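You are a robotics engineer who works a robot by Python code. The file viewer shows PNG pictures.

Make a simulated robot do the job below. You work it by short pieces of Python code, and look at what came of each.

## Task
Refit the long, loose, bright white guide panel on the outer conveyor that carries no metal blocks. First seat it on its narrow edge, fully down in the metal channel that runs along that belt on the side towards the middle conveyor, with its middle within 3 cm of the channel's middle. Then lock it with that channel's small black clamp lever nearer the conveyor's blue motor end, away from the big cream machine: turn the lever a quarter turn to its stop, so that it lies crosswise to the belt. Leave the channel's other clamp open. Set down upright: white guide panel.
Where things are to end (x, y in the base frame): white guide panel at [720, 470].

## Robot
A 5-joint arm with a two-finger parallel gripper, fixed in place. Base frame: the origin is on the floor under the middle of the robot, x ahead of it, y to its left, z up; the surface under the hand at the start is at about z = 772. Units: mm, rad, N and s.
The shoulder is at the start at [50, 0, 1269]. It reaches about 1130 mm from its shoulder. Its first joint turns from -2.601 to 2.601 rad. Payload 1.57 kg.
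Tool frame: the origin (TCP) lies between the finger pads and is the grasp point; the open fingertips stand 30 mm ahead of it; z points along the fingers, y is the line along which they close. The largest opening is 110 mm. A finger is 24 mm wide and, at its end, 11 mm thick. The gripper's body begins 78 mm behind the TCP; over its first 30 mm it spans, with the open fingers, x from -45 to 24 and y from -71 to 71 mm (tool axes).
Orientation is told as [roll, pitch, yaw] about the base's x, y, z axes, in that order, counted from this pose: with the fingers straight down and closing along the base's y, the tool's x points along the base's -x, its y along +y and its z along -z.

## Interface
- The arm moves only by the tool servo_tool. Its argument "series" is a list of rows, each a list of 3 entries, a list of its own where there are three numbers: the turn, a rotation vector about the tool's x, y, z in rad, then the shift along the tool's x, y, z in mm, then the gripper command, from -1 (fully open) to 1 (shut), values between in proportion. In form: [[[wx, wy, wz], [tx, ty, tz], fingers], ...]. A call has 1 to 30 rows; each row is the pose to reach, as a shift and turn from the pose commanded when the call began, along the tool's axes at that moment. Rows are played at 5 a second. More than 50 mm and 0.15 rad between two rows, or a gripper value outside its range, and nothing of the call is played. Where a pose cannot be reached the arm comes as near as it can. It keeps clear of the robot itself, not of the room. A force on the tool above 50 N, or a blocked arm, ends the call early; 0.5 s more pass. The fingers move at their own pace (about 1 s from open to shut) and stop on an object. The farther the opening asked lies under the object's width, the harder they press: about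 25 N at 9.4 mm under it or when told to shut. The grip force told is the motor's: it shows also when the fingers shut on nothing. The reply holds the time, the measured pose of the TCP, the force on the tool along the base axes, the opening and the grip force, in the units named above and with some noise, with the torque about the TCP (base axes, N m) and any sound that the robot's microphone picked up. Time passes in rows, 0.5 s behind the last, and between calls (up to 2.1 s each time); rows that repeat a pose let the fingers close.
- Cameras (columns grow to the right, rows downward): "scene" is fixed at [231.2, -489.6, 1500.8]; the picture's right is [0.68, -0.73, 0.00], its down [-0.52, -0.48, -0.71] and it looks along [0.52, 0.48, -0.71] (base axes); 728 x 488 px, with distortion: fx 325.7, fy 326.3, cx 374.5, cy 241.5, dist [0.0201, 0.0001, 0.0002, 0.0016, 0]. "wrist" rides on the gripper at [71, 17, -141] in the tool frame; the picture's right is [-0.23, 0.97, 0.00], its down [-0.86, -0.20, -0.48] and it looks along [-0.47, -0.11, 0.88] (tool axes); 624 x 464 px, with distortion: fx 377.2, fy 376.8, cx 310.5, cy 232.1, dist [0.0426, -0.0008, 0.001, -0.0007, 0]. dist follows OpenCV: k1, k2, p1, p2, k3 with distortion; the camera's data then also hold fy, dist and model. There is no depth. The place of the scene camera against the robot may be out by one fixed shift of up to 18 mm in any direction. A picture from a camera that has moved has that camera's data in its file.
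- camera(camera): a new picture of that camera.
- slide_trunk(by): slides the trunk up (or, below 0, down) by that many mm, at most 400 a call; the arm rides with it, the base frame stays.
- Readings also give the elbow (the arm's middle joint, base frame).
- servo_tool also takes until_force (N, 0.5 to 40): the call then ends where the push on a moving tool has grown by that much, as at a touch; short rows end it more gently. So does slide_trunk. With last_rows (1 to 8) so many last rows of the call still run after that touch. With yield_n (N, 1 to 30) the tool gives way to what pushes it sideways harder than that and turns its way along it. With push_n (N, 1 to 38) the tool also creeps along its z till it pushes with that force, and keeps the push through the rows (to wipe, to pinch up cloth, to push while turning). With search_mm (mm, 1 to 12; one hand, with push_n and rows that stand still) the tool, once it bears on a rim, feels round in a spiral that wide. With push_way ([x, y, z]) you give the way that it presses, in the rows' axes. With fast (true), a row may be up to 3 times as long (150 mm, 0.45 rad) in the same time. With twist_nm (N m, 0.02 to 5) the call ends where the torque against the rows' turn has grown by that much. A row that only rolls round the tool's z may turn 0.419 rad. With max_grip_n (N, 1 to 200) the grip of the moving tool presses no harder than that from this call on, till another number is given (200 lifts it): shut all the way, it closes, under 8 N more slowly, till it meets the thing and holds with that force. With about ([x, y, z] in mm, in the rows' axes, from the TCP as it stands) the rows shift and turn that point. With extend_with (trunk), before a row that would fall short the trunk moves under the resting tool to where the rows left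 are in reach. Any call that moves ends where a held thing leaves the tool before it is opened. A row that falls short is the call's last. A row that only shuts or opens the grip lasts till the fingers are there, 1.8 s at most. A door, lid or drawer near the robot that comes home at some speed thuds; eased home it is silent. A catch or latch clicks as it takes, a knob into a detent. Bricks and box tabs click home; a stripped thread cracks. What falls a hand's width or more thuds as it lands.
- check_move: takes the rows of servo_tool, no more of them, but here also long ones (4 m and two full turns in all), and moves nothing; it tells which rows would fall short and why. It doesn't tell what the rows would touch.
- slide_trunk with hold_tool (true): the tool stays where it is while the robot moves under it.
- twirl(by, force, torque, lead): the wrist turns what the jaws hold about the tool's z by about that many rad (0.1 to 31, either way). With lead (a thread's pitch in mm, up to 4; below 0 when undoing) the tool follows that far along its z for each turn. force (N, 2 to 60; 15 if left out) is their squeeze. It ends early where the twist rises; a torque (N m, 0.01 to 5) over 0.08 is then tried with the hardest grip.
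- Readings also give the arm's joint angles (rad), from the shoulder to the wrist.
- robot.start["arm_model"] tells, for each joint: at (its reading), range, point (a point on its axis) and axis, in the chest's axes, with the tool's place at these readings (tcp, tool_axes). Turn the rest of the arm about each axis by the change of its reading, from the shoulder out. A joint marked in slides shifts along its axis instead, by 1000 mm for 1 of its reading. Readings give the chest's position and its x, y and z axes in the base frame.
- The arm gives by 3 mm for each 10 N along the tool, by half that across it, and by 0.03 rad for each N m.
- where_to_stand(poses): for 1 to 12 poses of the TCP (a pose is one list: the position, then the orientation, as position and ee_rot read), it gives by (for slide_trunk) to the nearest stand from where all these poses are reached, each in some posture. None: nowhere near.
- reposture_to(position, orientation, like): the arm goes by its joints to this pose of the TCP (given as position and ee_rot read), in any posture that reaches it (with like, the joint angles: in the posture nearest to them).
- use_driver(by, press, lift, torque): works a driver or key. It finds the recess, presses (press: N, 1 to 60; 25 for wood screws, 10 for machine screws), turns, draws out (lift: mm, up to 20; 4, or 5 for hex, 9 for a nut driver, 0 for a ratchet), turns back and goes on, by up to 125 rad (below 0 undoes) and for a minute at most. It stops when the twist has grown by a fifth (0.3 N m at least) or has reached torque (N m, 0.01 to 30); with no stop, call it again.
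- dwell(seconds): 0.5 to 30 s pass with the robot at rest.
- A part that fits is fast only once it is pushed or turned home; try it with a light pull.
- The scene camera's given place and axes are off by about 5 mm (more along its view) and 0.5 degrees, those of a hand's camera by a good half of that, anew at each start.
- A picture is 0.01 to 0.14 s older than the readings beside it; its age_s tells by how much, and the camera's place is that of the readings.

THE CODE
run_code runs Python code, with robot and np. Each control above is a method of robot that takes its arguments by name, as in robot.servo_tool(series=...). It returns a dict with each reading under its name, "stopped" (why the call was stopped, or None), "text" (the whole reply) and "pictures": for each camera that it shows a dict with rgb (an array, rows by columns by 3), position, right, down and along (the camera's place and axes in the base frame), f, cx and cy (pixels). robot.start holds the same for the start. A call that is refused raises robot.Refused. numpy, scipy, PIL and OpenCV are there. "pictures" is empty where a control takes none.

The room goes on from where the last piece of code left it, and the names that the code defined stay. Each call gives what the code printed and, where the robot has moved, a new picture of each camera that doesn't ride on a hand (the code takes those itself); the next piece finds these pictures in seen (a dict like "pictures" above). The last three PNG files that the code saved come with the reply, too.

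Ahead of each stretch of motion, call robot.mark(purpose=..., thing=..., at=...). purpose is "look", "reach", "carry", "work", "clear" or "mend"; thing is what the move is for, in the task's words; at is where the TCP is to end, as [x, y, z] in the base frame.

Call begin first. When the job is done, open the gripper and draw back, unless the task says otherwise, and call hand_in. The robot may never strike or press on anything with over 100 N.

Request:
begin()

```text
The code runs in /workdir/runs/start0.
time: 0.0
position: [707.9, 407.0, 1029.6]
ee_rot: [0.003, 0.0, -0.001]
force: [-0.3, -0.2, 0.2]
torque: [0.0, 0.01, 0.01]
grip_width: 110.1
finger_force: 0.2
joint angles: [-0.553, 0.0, 0.0, 0.253, 0.002, -1.569, 0.553]
elbow: [623.9, 352.5, 1265.2]
trunk travel left (down, up): [-764.0, 206.0]
chest position: [-0.3, 1.0, 1268.1]
chest axes: [[1.0, 0.0, 0.0001], [0.0, 1.0, 0.0], [-0.0001, 0.0, 1.0]]
at 0 s; pictures: scene
```

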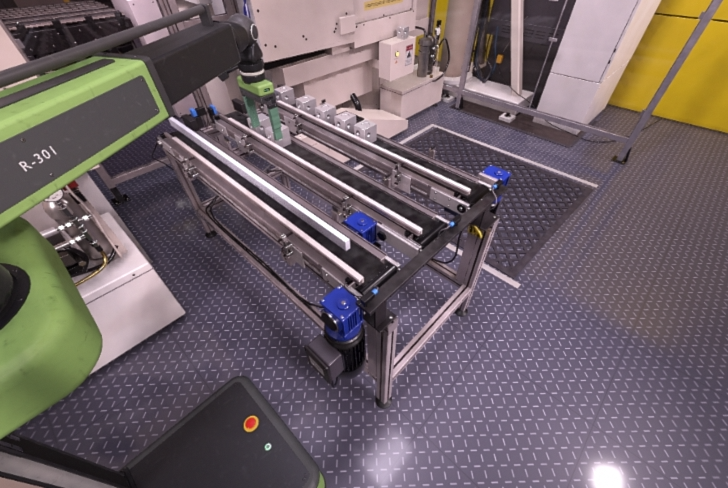

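```python
from PIL import Image
import cv2, json
print({k:v for k,v in robot.start.items() if k not in('pictures','text')})
s=robot.camera(camera='scene'); w=robot.camera(camera='wrist')
S0=s['pictures']['scene']; W0=w['pictures']['wrist']
print({k:v for k,v in S0.items() if k!='rgb'});print({k:v for k,v in W0.items() if k!='rgb'})
def save(p,name,box=None,k=2):
    im=Image.fromarray(p['rgb'] if isinstance(p,dict) else p)
    if box: im=im.crop(box)
    im.resize((int(im.width*k),int(im.height*k)),Image.BICUBIC).save(name)
save(S0,'s0.png',(140,60,530,360),4)
save(W0,'w0.png',None,2)
```

```text
{'stopped': None, 'time': 0.0, 'position': [707.9, 407.0, 1029.6], 'ee_rot': [0.003, 0.0, -0.001], 'force': [-0.3, -0.2, 0.2], 'torque': [0.0, 0.01, 0.01], 'grip_width': 110.1, 'finger_force': 0.2, 'joint angles': [-0.553, 0.0, 0.0, 0.253, 0.002, -1.569, 0.553], 'elbow': [623.9, 352.5, 1265.2], 'trunk travel left (down, up)': [-764.0, 206.0], 'chest position': [-0.3, 1.0, 1268.1], 'chest axes': [[1.0, 0.0, 0.0001], [0.0, 1.0, 0.0], [-0.0001, 0.0, 1.0]], 'arm_model': {'at': [-0.55414, 0.0, 0.0, 0.25325, 0.0014, -1.56975, 0.55344], 'range': [[-2.56563, 2.56563], [0.0, 0.0], [0.0, 0.0], [0.0, 0.38397], [-2.86234, 2.86234], [-2.00713, 2.00713], [-3.00197, 3.00197]], 'point': [[50.1, -0.1, -109.9], [50.1, -0.1, 0.1], [390.3, 210.4, 0.1], [622.6, 354.2, 0.1], [622.6, 354.2, 0.1], [707.6, 406.8, 0.1], [707.6, 406.9, -64.9]], 'axis': [[-0.0001, 0.0, -1.0], [0.0, 0.0, 0.0], [0.0, 0.0, 0.0], [0.8504, 0.5262, 0.0], [0.8504, 0.5262, 0.0], [0.5262, -0.8504, -0.0014], [0.0001, 0.0017, -1.0]], 'slides': [False, False, False, True, False, False, False], 'tcp': [707.6, 407.2, -237.9], 'tool_axes': [[-1.0, -0.0007, -0.0001], [-0.0007, 1.0, 0.0017], [0.0001, 0.0017, -1.0]]}}
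{'position': array([ 231.2, -489.6, 1500.8]), 'right': array([ 0.6786, -0.7345,  0.    ]), 'down': array([-0.5203, -0.4807, -0.7059]), 'along': array([ 0.5184,  0.479 , -0.7083]), 'f': 325.7, 'cx': 374.5, 'cy': 241.5, 'fy': 326.3, 'dist': array([0.0201, 0.0001, 0.0002, 0.0016, 0.    ]), 'model': 'radial', 'age_s': 0.091}
{'position': array([ 635.7,  422.6, 1171.8]), 'right': array([0.2273, 0.9738, 0.0014]), 'down': array([ 0.8544, -0.2002,  0.4797]), 'along': array([ 0.4674, -0.1078, -0.8775]), 'f': 377.2, 'cx': 310.5, 'cy': 232.1, 'fy': 376.8, 'dist': array([ 0.0426, -0.0008,  0.001 , -0.0007,  0.    ]), 'model': 'radial', 'age_s': 0.021}
at 0 s; pictures: s0.png, w0.png
```

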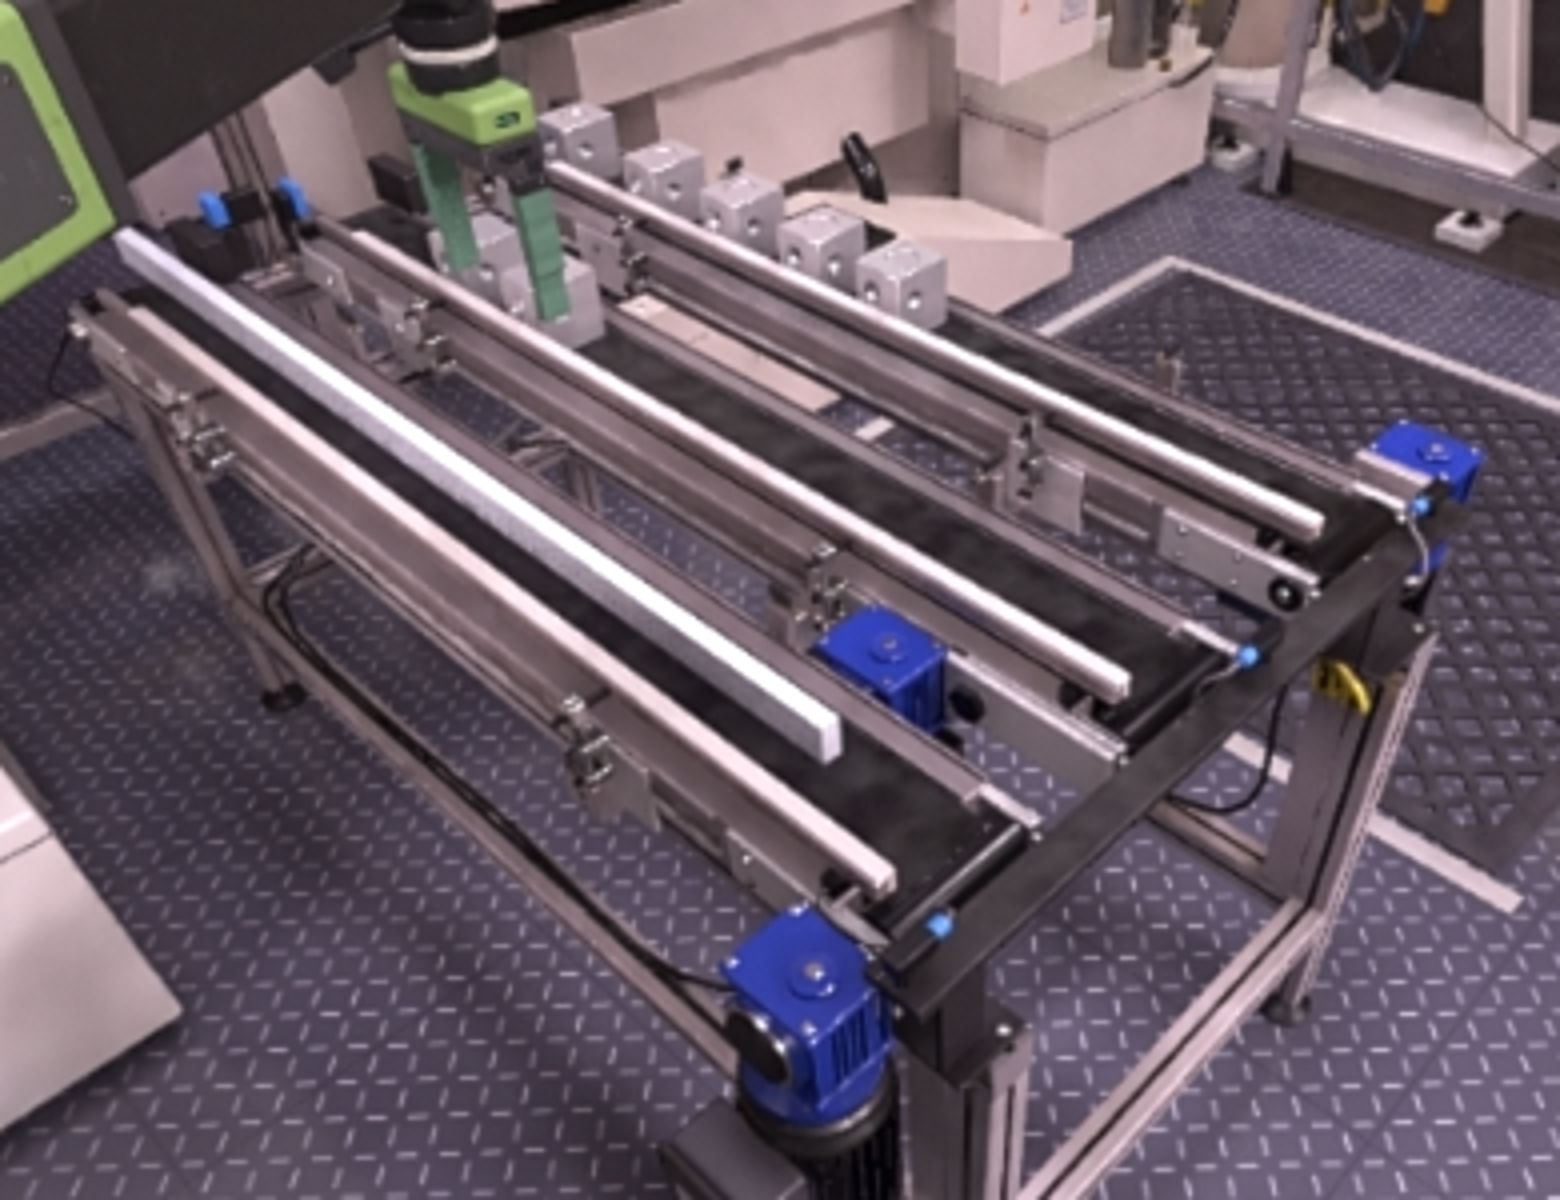

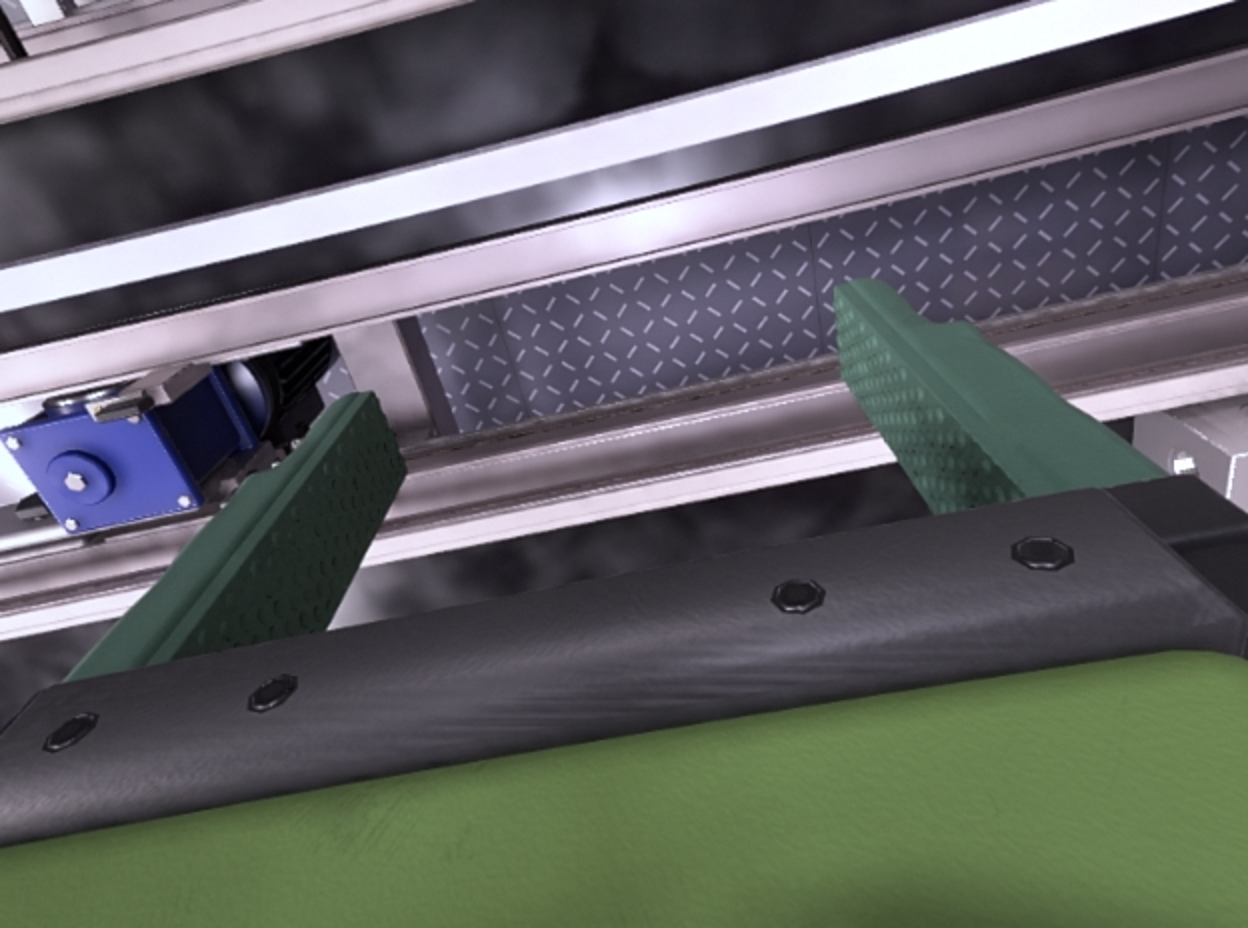

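```python
from scipy.spatial.transform import Rotation as Rot
from PIL import ImageDraw
def Kof(p): return np.array([[p['f'],0,p['cx']],[0,p['fy'],p['cy']],[0,0,1.]])
def Rc(p):
    M=np.array([p['right'],p['down'],p['along']],float)
    U,_,V=np.linalg.svd(M); return U@V
def proj(p,X):
    X=np.asarray(X,float); sh=X.shape[:-1]
    c=(X.reshape(-1,3)-p['position'])@Rc(p).T
    x=c[:,0]/c[:,2];y=c[:,1]/c[:,2];k1,k2,p1,p2,k3=p['dist'];r2=x*x+y*y
    d=1+k1*r2+k2*r2*r2+k3*r2**3
    xd=x*d+2*p1*x*y+p2*(r2+2*x*x);yd=y*d+p1*(r2+2*y*y)+2*p2*x*y
    uv=np.stack([p['f']*xd+p['cx'],p['fy']*yd+p['cy']],-1)
    uv[(c[:,2]<=0)|(r2>6)]=-1e4
    return uv.reshape(sh+(2,))
def ray(p,uv):
    n=cv2.undistortPoints(np.array(uv,float).reshape(-1,1,2),Kof(p),np.array(p['dist'],float)).reshape(-1,2)
    d=np.c_[n,np.ones(len(n))]@Rc(p); d/=np.linalg.norm(d,axis=1)[:,None]
    return d if np.ndim(uv)>1 else d[0]
def onz(p,uv,z):
    d=ray(p,uv); t=(z-p['position'][2])/d[...,2]
    return p['position']+d*np.asarray(t)[...,None]
def tri(obs):
    A=np.zeros((3,3));b=np.zeros(3)
    for p,uv in obs:
        d=ray(p,uv);M=np.eye(3)-np.outer(d,d);A+=M;b+=M@p['position']
    X=np.linalg.solve(A,b)
    return X,[np.round(proj(p,X)-uv,1) for p,uv in obs]
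def ortho(p,z,xr,yr,res=1.0,grid=50,name=None):
    xs=np.arange(xr[0],xr[1],res);ys=np.arange(yr[0],yr[1],res)
    X,Y=np.meshgrid(xs,ys,indexing='ij')
    uv=proj(p,np.stack([X,Y,np.full_like(X,z)],-1)).astype(np.float32)
    im=cv2.remap(p['rgb'],uv[...,0],uv[...,1],cv2.INTER_CUBIC)
    I=Image.fromarray(im);d=ImageDraw.Draw(I)
    if grid:
        for x in range(int(np.ceil(xr[0]/grid)*grid),int(xr[1]),grid):
            r=(x-xr[0])/res;d.line([(0,r),(12,r)],fill=(255,255,0));d.text((14,r-5),str(x),fill=(255,255,0))
            for y in range(int(np.ceil(yr[0]/grid)*grid),int(yr[1]),grid):
                c=(y-yr[0])/res;d.ellipse([c-1,r-1,c+1,r+1],fill=(255,0,0))
        for y in range(int(np.ceil(yr[0]/grid)*grid),int(yr[1]),grid):
            c=(y-yr[0])/res;d.line([(c,0),(c,12)],fill=(255,255,0));d.text((c+2,12),str(y),fill=(255,255,0))
    if name:I.save(name)
    return I
def avg(cam,n=6):
    ps=[robot.camera(camera=cam)['pictures'][cam] for i in range(n)]
    p=dict(ps[-1]);p['rgb']=np.clip(np.mean([q['rgb'].astype(float) for q in ps],0)+.5,0,255).astype(np.uint8)
    for k in('position','right','down','along'):p[k]=np.mean([q[k] for q in ps],0)
    return p
S0=avg('scene');W0=avg('wrist')
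ortho(S0,772,(450,1000),(-200,1200),0.8,50,'o1.png')
ortho(W0,772,(500,900),(0,850),0.5,50,'o2.png')
save(S0,'s0.png',(300,190,420,300),10)
print(onz(S0,[(140+835/4,60+718/4),(140+120/4,60+232/4)],810))
print(robot.check_move(series=[[[0,0,0],[0,0,20],-1],[[0,0,0],[0,0,50],-1],[[0,0,0],[0,0,100],-1],[[0,0,0],[0,0,200],-1]])['text'])
```

```text
[[ 690.39120319   40.31478372  810.        ]
 [ 684.14987605 1251.36374798  810.        ]]
would fall short: row 1, 2, 3, 4 (row 1: the arm can't take that pose from this posture; short by 20.0 mm and 0.0 rad; the last pose is in reach with the trunk moved by -200.0 mm; with extend_with the robot looks for a place from which the rows are in reach)
at 0 s; pictures: scene, o1.png, o2.png, s0.png
```

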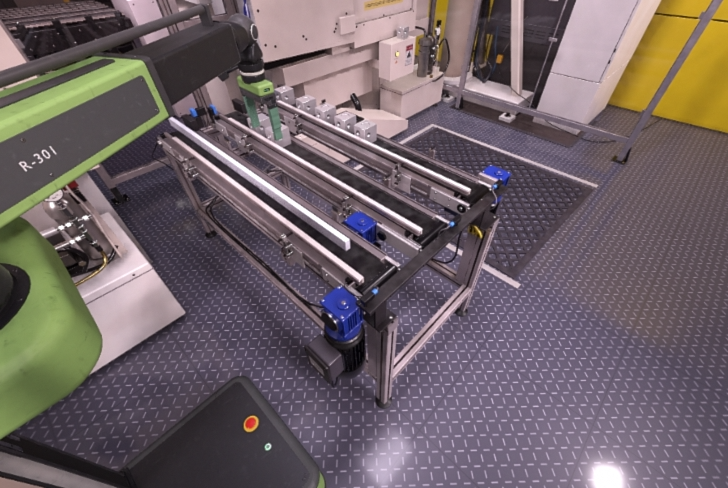

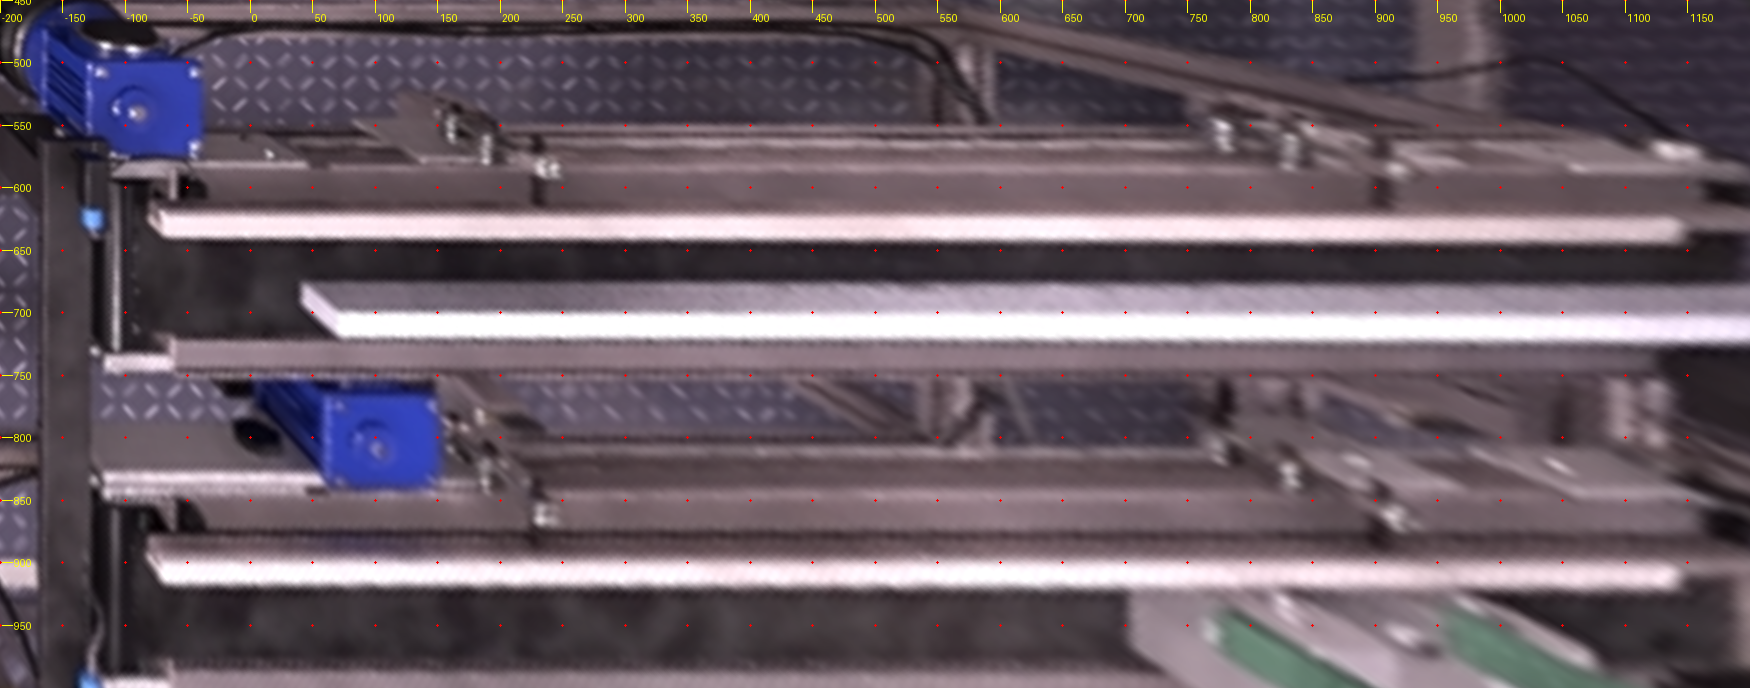

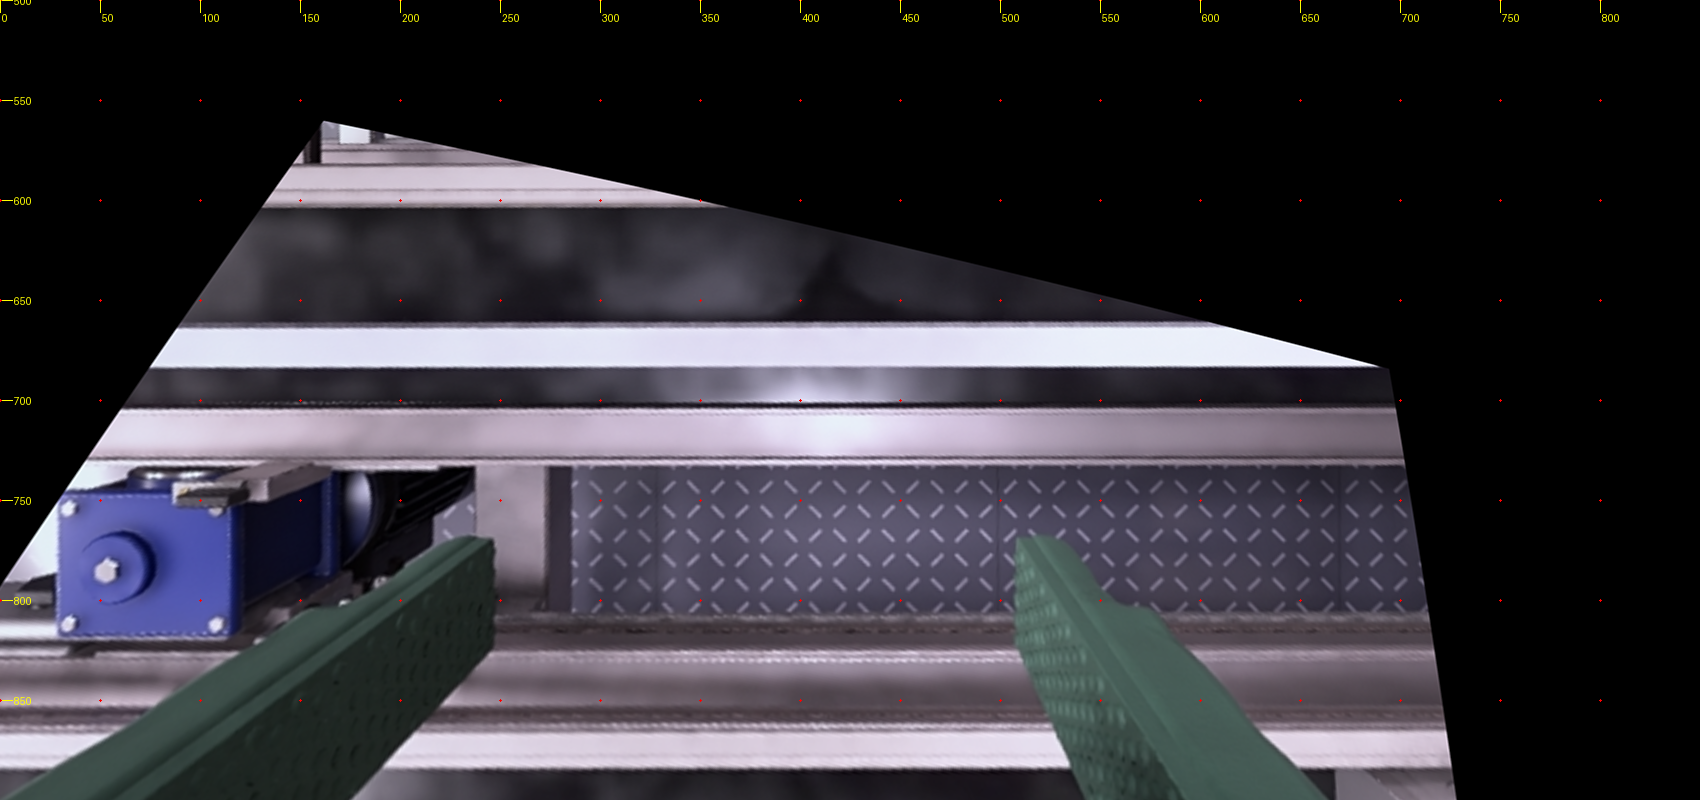

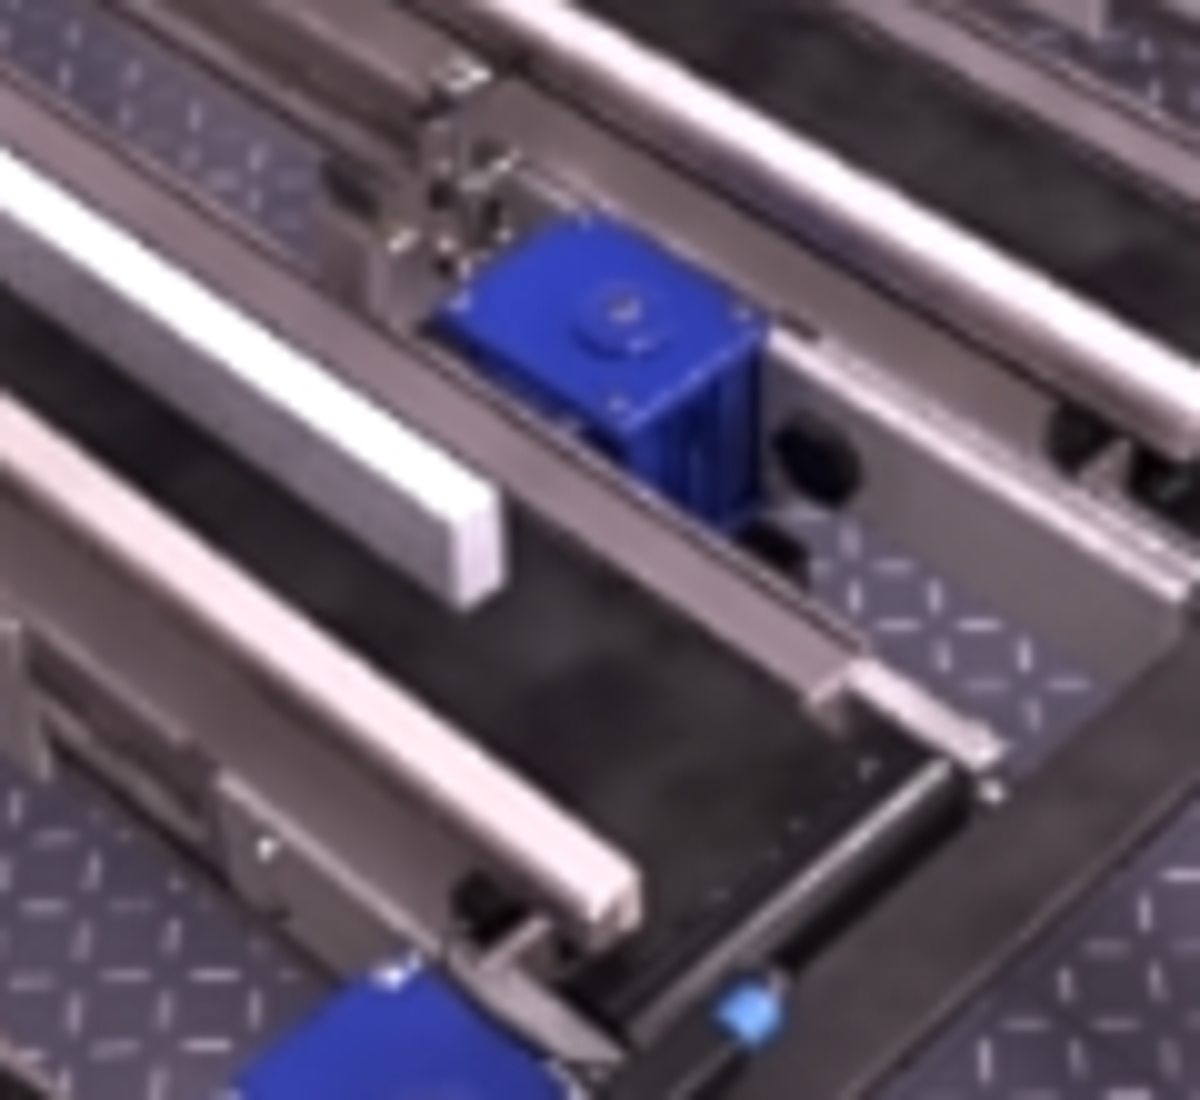

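```python
def zoom(p,name,box,k=10,step=10,pts=None):
    im=Image.fromarray(p['rgb']).crop(box);im=im.resize((im.width*k,im.height*k),Image.BICUBIC);d=ImageDraw.Draw(im)
    for u in range(-(-box[0]//step)*step,box[2],step):
        c=(u-box[0]+.5)*k;d.line([(c,0),(c,10)],fill=(255,255,0));d.text((c+2,10),str(u),fill=(255,255,0))
        for v in range(-(-box[1]//step)*step,box[3],step):
            r=(v-box[1]+.5)*k;d.ellipse([c-1,r-1,c+1,r+1],fill=(255,0,0))
    for v in range(-(-box[1]//step)*step,box[3],step):
        r=(v-box[1]+.5)*k;d.line([(0,r),(10,r)],fill=(255,255,0));d.text((12,r-5),str(v),fill=(255,255,0))
    if pts is not None:
        for u,v in proj(p,np.array(pts,float)):
            c=(u-box[0]+.5)*k;r=(v-box[1]+.5)*k;d.ellipse([c-3,r-3,c+3,r+3],outline=(0,255,0))
    im.save(name)
zoom(W0,'a.png',(0,160,150,280),9)
zoom(S0,'b.png',(150,90,300,190),10)
zoom(S0,'c.png',(310,190,410,280),13)
print(tri([(S0,(335,208.5)),(W0,(60,205))]))
print(tri([(S0,(362,220.5)),(W0,(37,240.5))]))
```

```text
(array([735.23174216, 152.55233167, 836.71618372]), [array([-1.1,  0.9]), array([0. , 4.8])])
(array([779.40502592,  76.9539026 , 801.58889738]), [array([-1.2,  1.1]), array([-0.1,  4.7])])
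at 0 s; pictures: a.png, b.png, c.png
```

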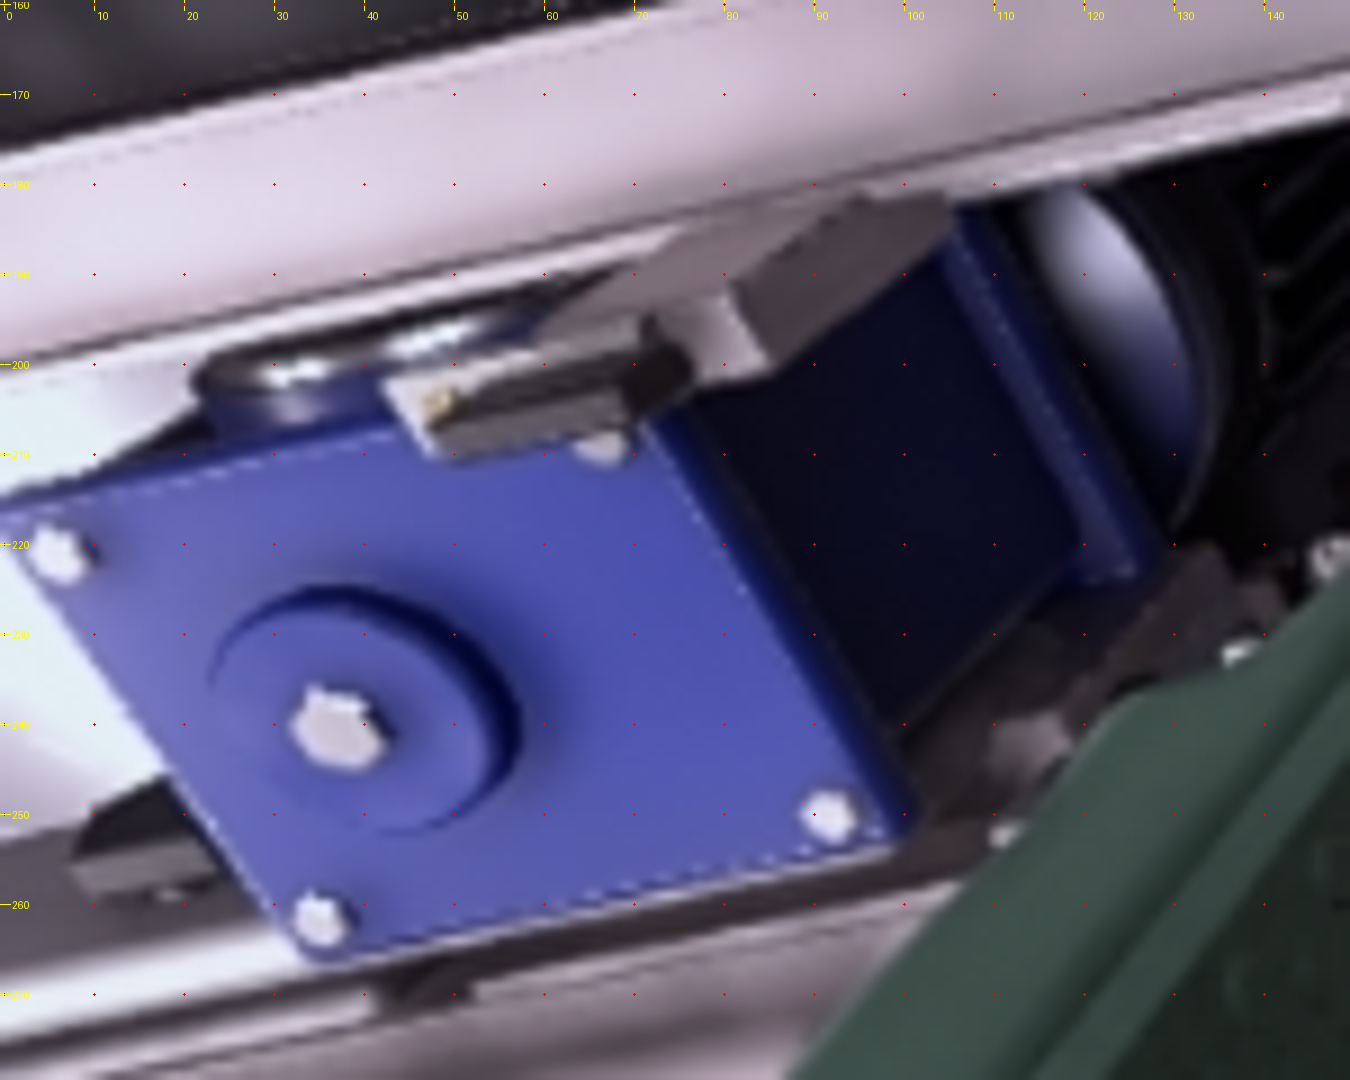

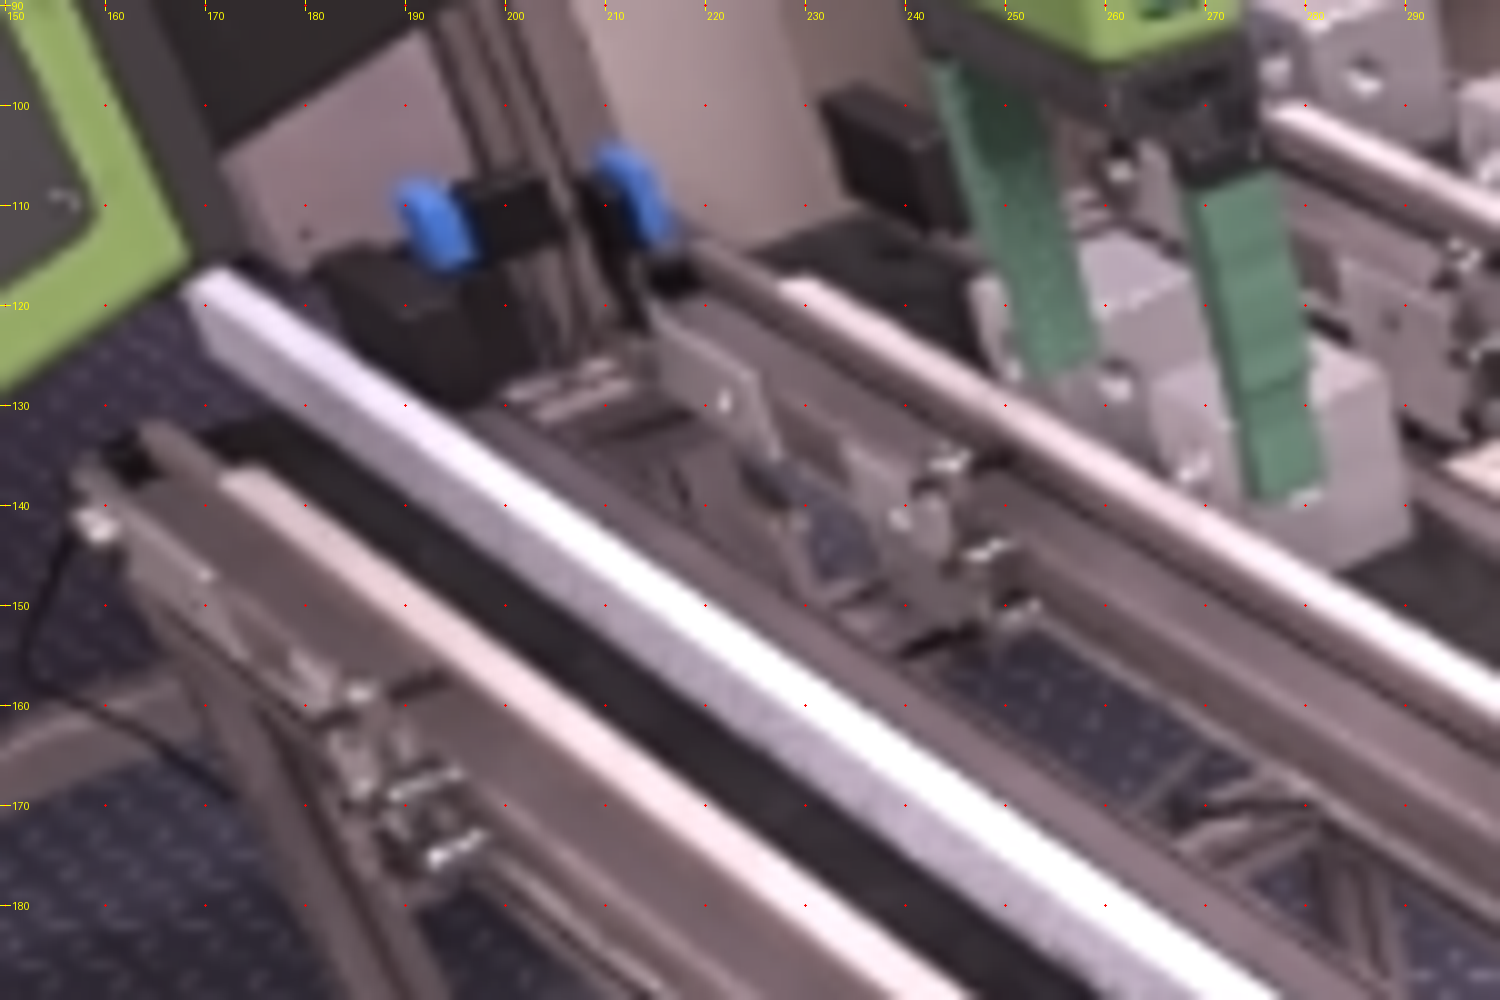

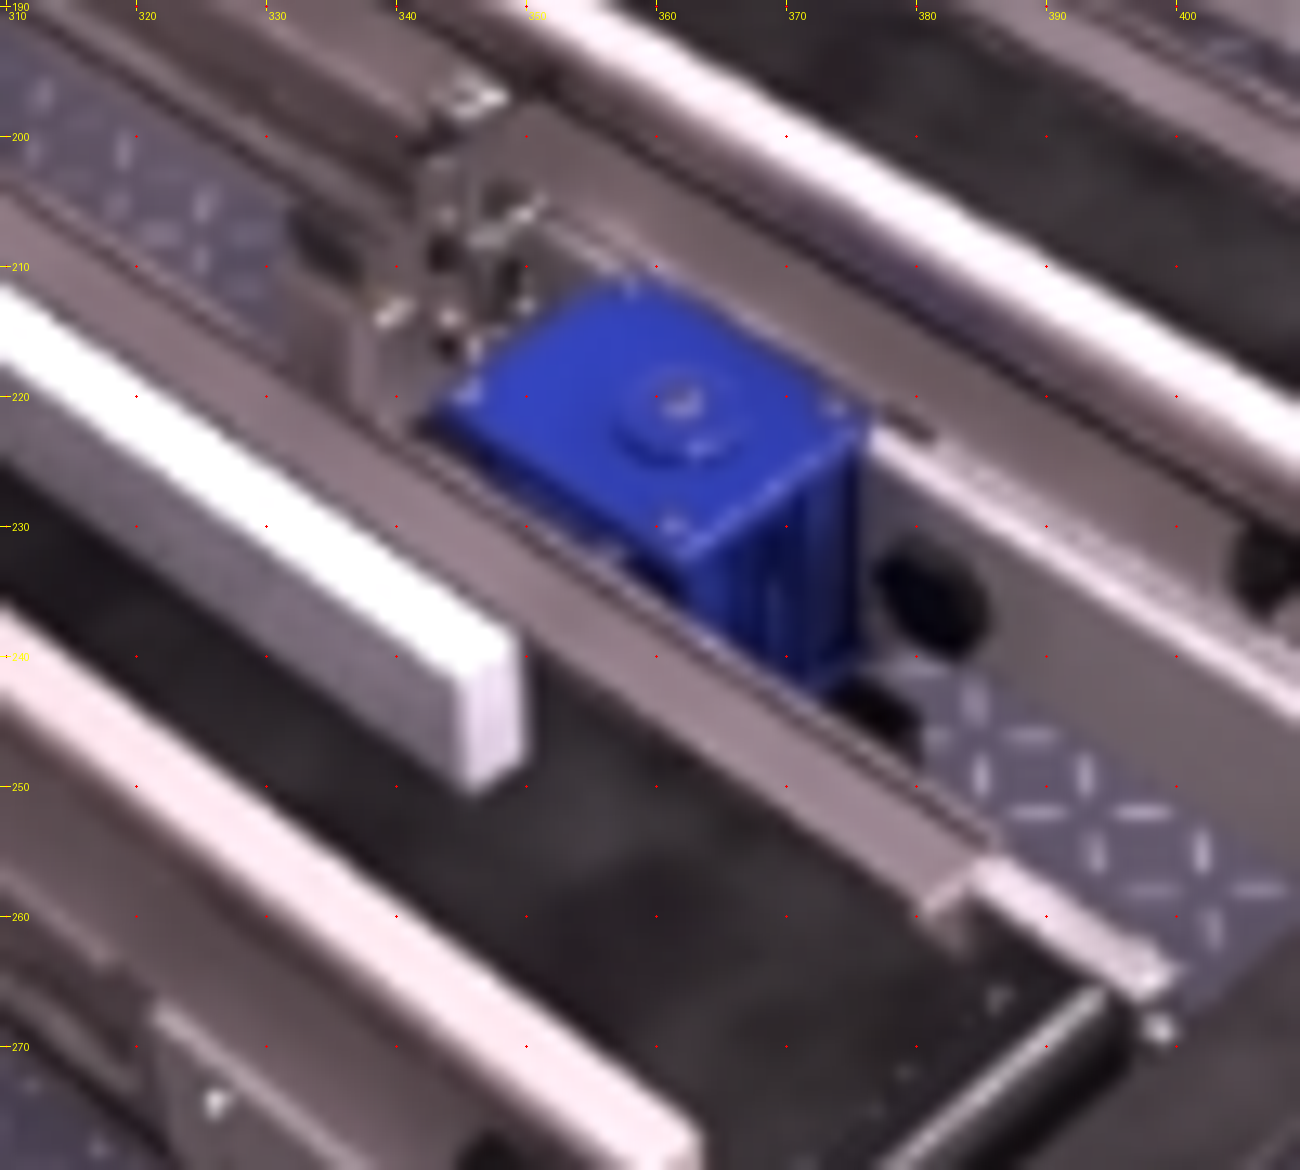

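```python
pts=[[707.9-12,341,999.6],[707.9+12,341,999.6],[707.9-12,462,999.6],[707.9+12,462,999.6]]
print(proj(S0,pts))
zoom(S0,'a.png',(225,40,305,150),12,pts=pts+[[707.9,407,1107.6],[707.9,407,1203]])
print(proj(W0,[[707.9-12,352,999.6],[707.9+12,352,999.6],[707.9-12,462,999.6],[707.9+12,462,999.6]]))
zoom(W0,'b.png',(130,100,480,280),4,20,pts=[[707.9-12,352,999.6],[707.9+12,352,999.6],[707.9-12,462,999.6],[707.9+12,462,999.6]])
zoom(W0,'c.png',(540,170,624,270),10)
```

```text
[[277.77405894 146.9737393 ]
 [284.25797449 144.08988533]
 [255.42046557 133.97613204]
 [261.82474584 131.40336165]]
[[198.32836517 197.63456403]
 [215.23888387 238.74361891]
 [422.69379127 147.6446707 ]
 [426.91362728 194.46490613]]
at 0 s; pictures: a.png, b.png, c.png
```

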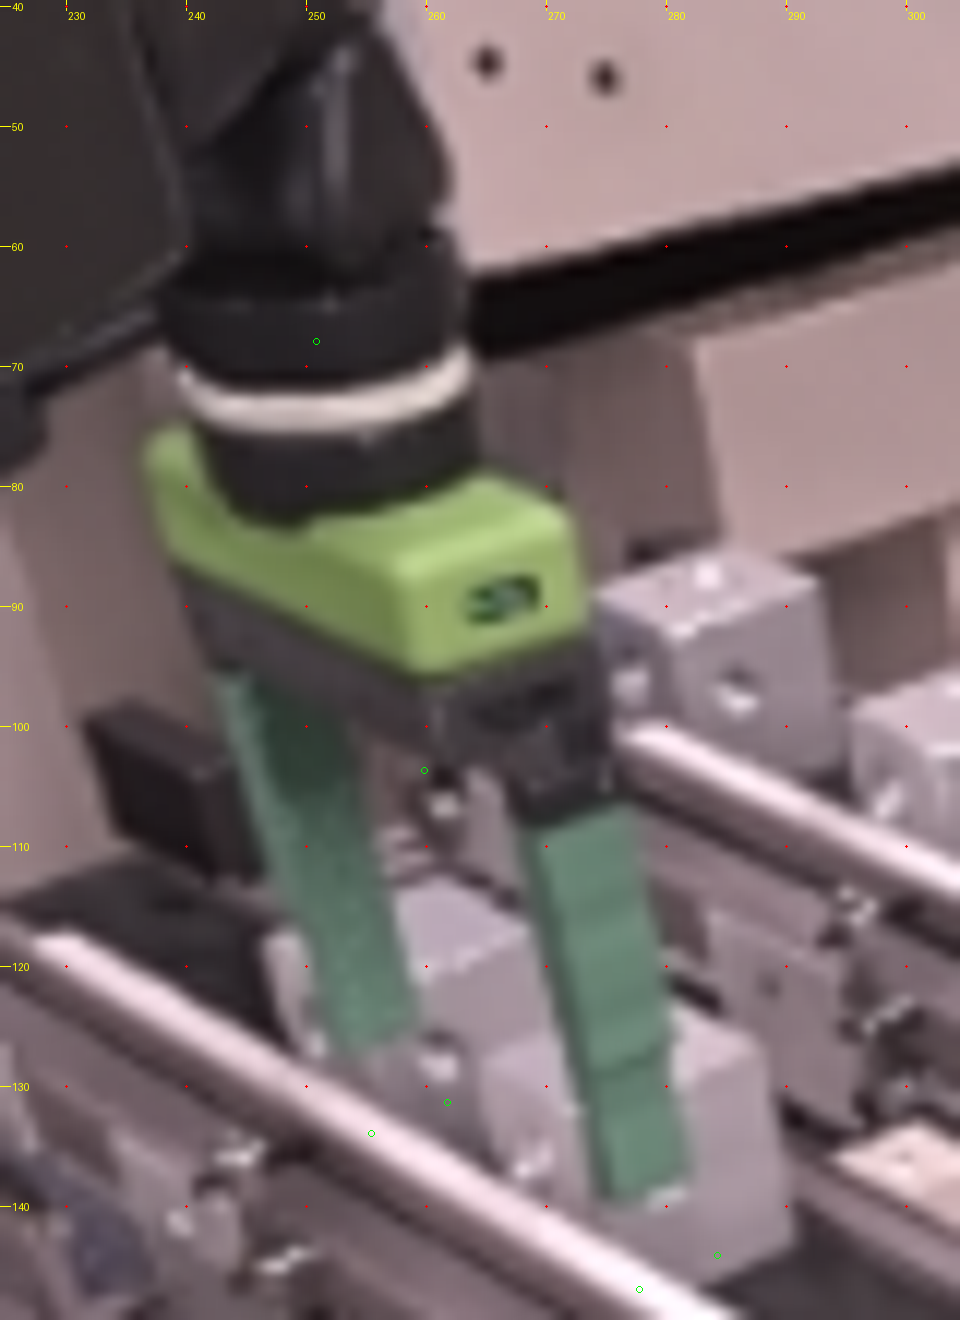

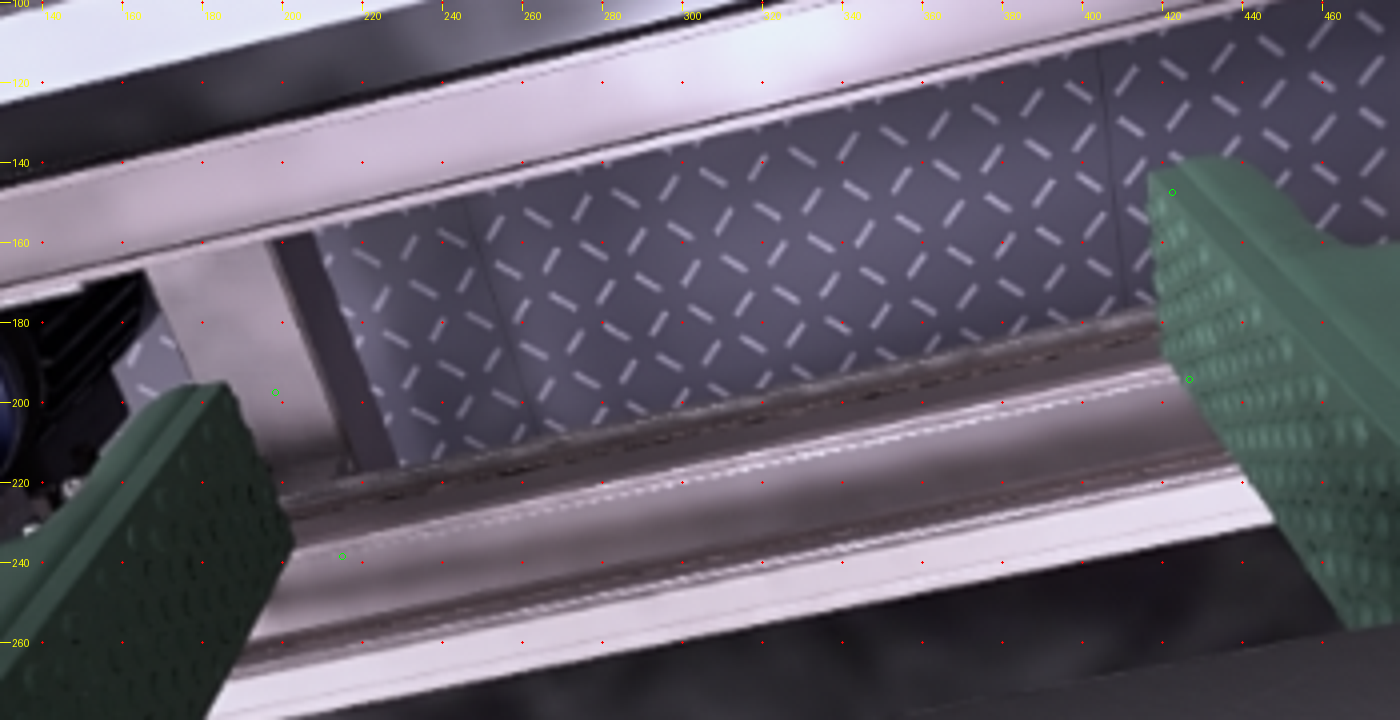

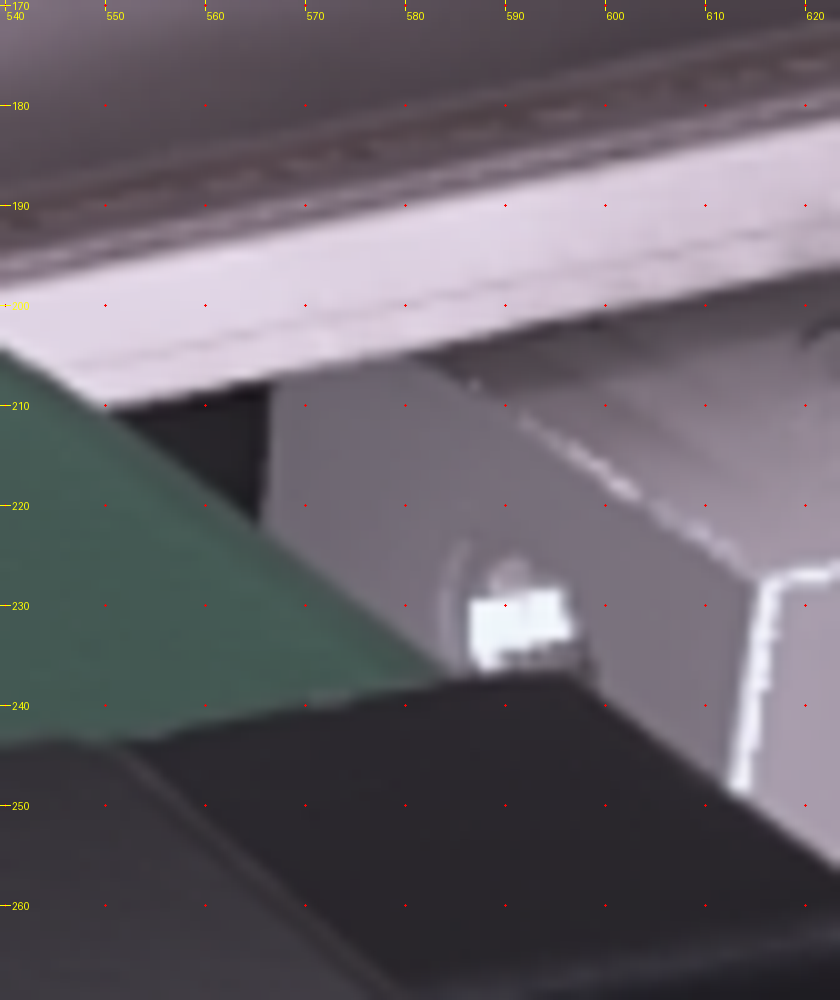

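```python
from scipy.ndimage import map_coordinates, gaussian_filter1d
from scipy.optimize import least_squares
def gray(p): return (p['rgb'].astype(float)/255).mean(2)
def edge(p,x,z,ys,sign,w=2.5,th=0.0,y0=470,lin=False):
    g=gray(p);out=[]
    if lin:g=g**2.2
    for y in ys:
        xx=x+th*(y-y0)
        a,b,c=proj(p,[[xx,y,z],[xx+th,y+1,z],[xx+1,y,z]])
        H,Wd=g.shape
        if not(6<a[0]<Wd-6 and 6<a[1]<H-6):continue
        t=(b-a)/np.linalg.norm(b-a);n=np.array([-t[1],t[0]]);n*=np.sign(n@(c-a))
        s=np.arange(-w-2,w+2.01,.1);l=np.arange(-3,3.1,1)
        P=a+s[:,None,None]*n+l[None,:,None]*t
        v=map_coordinates(g,[P[...,1],P[...,0]],order=3).mean(1)
        d=gaussian_filter1d(v,5,order=1)*sign
        m=np.abs(s)<=w;i=np.argmax(np.where(m,d,-9))
        if abs(s[i])<w-.15: out.append(a+s[i]*n)
    return np.array(out)
E={}
E['S0','ptn']=edge(S0,700,772,np.arange(100,1280,60),+1)
E['S0','ptf']=edge(S0,722,772,np.arange(100,1280,60),-1)
E['S0','pbn']=edge(S0,677,772,np.arange(70,1150,60),+1)
E['W0','ptn']=edge(W0,663.5,772,np.arange(110,580,25),+1,1.5,lin=True)
E['W0','ptf']=edge(W0,683,772,np.arange(110,660,25),-1)
E['S0','cn']=edge(S0,722,772,np.arange(-40,60,20),+1)
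E['W0','cn']=edge(W0,704,772,np.arange(80,680,25),+1)
E['S0','g1f']=edge(S0,642,772,np.arange(-40,1120,60),-1)
E['W0','g1f']=edge(W0,603,772,np.arange(150,340,20),-1)
E['S0','g2f']=edge(S0,920,772,np.arange(-40,690,40),-1)
E['W0','g2f']=edge(W0,884,772,np.arange(210,520,20),-1)
for k,v in E.items():
    P=onz({'S0':S0,'W0':W0}[k[0]],v,772);c=np.polyfit(P[:,1]-470,P[:,0],1)
    print(k,len(v),np.round(c,4),np.round(np.std(P[:,0]-np.polyval(c,P[:,1]-470)),2))
r0=robot.camera(camera='wrist');print({k:v for k,v in r0.items() if k!='pictures'})
```

```text
('S0', 'ptn') 20 [2.900000e-03 7.003332e+02] 0.4
('S0', 'ptf') 20 [4.000000e-03 7.206202e+02] 0.3
('S0', 'pbn') 18 [2.900000e-03 6.762953e+02] 0.2
('W0', 'ptn') 19 [-1.400000e-03  6.635301e+02] 0.06
('W0', 'ptf') 22 [-1.00000e-03  6.83149e+02] 0.1
('S0', 'cn') 5 [3.800000e-03 7.238553e+02] 0.11
('W0', 'cn') 24 [-8.00000e-04  7.03958e+02] 0.07
('S0', 'g1f') 20 [3.000000e-03 6.416486e+02] 0.14
('W0', 'g1f') 10 [-1.000000e-03  6.032877e+02] 0.04
('S0', 'g2f') 19 [2.60000e-03 9.18762e+02] 0.15
('W0', 'g2f') 16 [-5.000000e-04  8.838185e+02] 0.07
{'stopped': None, 'text': 'taken', 'taken': ''}
at 0 s; pictures: none, as the robot has not moved
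```

```python
def corr(p,d):
    R=Rc(p);q=dict(p);q['position']=p['position']+d[:3]@R
    R2=Rot.from_rotvec(d[3:6]*1e-3).as_matrix()@R
    q['right'],q['down'],q['along']=R2;return q
PIC={'S0':S0,'W0':W0}
PTS={'b0':[('S0',(362,220.4)),('W0',(37,240.5))],
 'b1':[('S0',(361.3,229.8)),('W0',(6,221))],
 'b2':[('S0',(373.7,220.8)),('W0',(35,261.7))],
 'b3':[('S0',(358.1,211.5)),('W0',(91.6,250))],
 'b4':[('S0',(345.5,219.8)),('W0',(66,208.6))]}
KN=[('S0',(278.7,138.9),(707.9,341,999.6),1),('S0',(256,126.5),(707.9,462,999.6),1),
    ('W0',(194.5,215.5),(707.9,352,999.6),3),('W0',(418.5,166),(707.9,462,999.6),3)]
L0={'ptn':(661,812),'ptf':(679,812),'pbn':(661,772),'cn':(704,772),'g1f':(606,812),'g2f':(860,812)}
def bundle(extra=None,verbose=True):
    pk=list(PTS);lk=list(L0)
    x0=np.r_[np.zeros(12),0,0,np.ravel([tri([(PIC[a],b) for a,b in PTS[k]])[0] for k in pk]),np.ravel([L0[k] for k in lk])]
    def unpack(x):
        C={k:corr(p,x[:6] if k[0]=='S' else x[6:12]) for k,p in PIC.items()}
        P=dict(zip(pk,x[14:14+3*len(pk)].reshape(-1,3)));L=dict(zip(lk,x[14+3*len(pk):].reshape(-1,2)))
        return C,P,L
    def f(x):
        C,P,L=unpack(x)
        r=[x[:3]/11,x[3:6]/6,x[6:9]/2.5,x[9:12]/3.5]
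        for k in pk:
            for a,b in PTS[k]: r.append((proj(C[a],P[k])-b)/(0.4 if a[0]=='S' else 0.8))
        for a,b,X,s in KN: r.append((proj(C[a],X)-b)/s)
        for (a,k),v in E.items():
            th=(x[13] if k[0]=='p' else x[12])*1e-3
            X=np.array([L[k][0],470,L[k][1]]);n=np.cross(X-C[a]['position'],[th,1,0]);n/=np.linalg.norm(n)
            r.append(ray(C[a],v)@n*C[a]['f']/(0.35*np.sqrt(len(v)/2)))
        r.append([(L['ptn'][1]-L['ptf'][1])/.5,(L['ptn'][0]-L['pbn'][0])/.5,(L['cn'][1]-772)/5,(L['g1f'][1]-L['g2f'][1])/1])
        r.append([(P[k][2]-P['b1'][2])/.5 for k in('b2','b3','b4')])
        if extra:r.append(extra(C,P,L))
        return np.concatenate(r)
    s=least_squares(f,x0);C,P,L=unpack(s.x)
    if verbose:
        print('cost',s.cost,np.round(s.x[:14],2));print({k:np.round(v,1) for k,v in P.items()});print({k:np.round(v,1) for k,v in L.items()})
    return s.x,C,P,L
x,C,P,L=bundle()
zt=L['ptn'][1]
print('panel ends',onz(C['S0'],[(347.2,240.2),(169.9,117.2)],zt))
print('guide ends',onz(C['S0'],[(361.5,279.5),(173.8,137.0),(421.5,232),(229,117.6)],L['g1f'][1]))
print('chan ends',onz(C['S0'],[(382.7,258.2),(197,130.5)],L['cn'][1]))
print(tri([(C['S0'],(335,207.5)),(C['W0'],(58,206.5))]))
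```

```text
cost 5.582913293282584 [ 5.54 11.83  6.2   5.59  0.41  0.7   3.75  1.68  1.72  1.13 -1.27 -0.95
 -0.48 -0.66]
{'b0': array([783.7,  69.1, 784.5]), 'b1': array([755.4,  44.7, 777.8]), 'b2': array([812.4,  44.4, 777.9]), 'b3': array([812.6, 116.4, 777.7]), 'b4': array([755.7, 116.8, 777.8])}
{'ptn': array([664.8, 805.9]), 'ptf': array([682.7, 805.9]), 'pbn': array([664.8, 768.1]), 'cn': array([707.3, 773.4]), 'g1f': array([609.8, 806.3]), 'g2f': array([865.9, 806.3])}
panel ends [[ 674.67759754   22.90503378  805.88833846]
 [ 673.03911103 1207.76268179  805.88833846]]
guide ends [[ 598.90819008 -110.32868091  806.26777144]
 [ 602.07203198 1008.66616615  806.26777144]
 [ 851.25888015 -117.06175736  806.26777144]
 [ 857.90458155 1006.82692995  806.26777144]]
chan ends [[ 714.98091261  -82.39378317  773.36605294]
 [ 719.0456015  1065.46332236  773.36605294]]
(array([739.28677237, 145.20649855, 822.37861168]), [array([-0.1,  0. ]), array([0. , 0.2])])
at 0 s; pictures: none, as the robot has not moved
```

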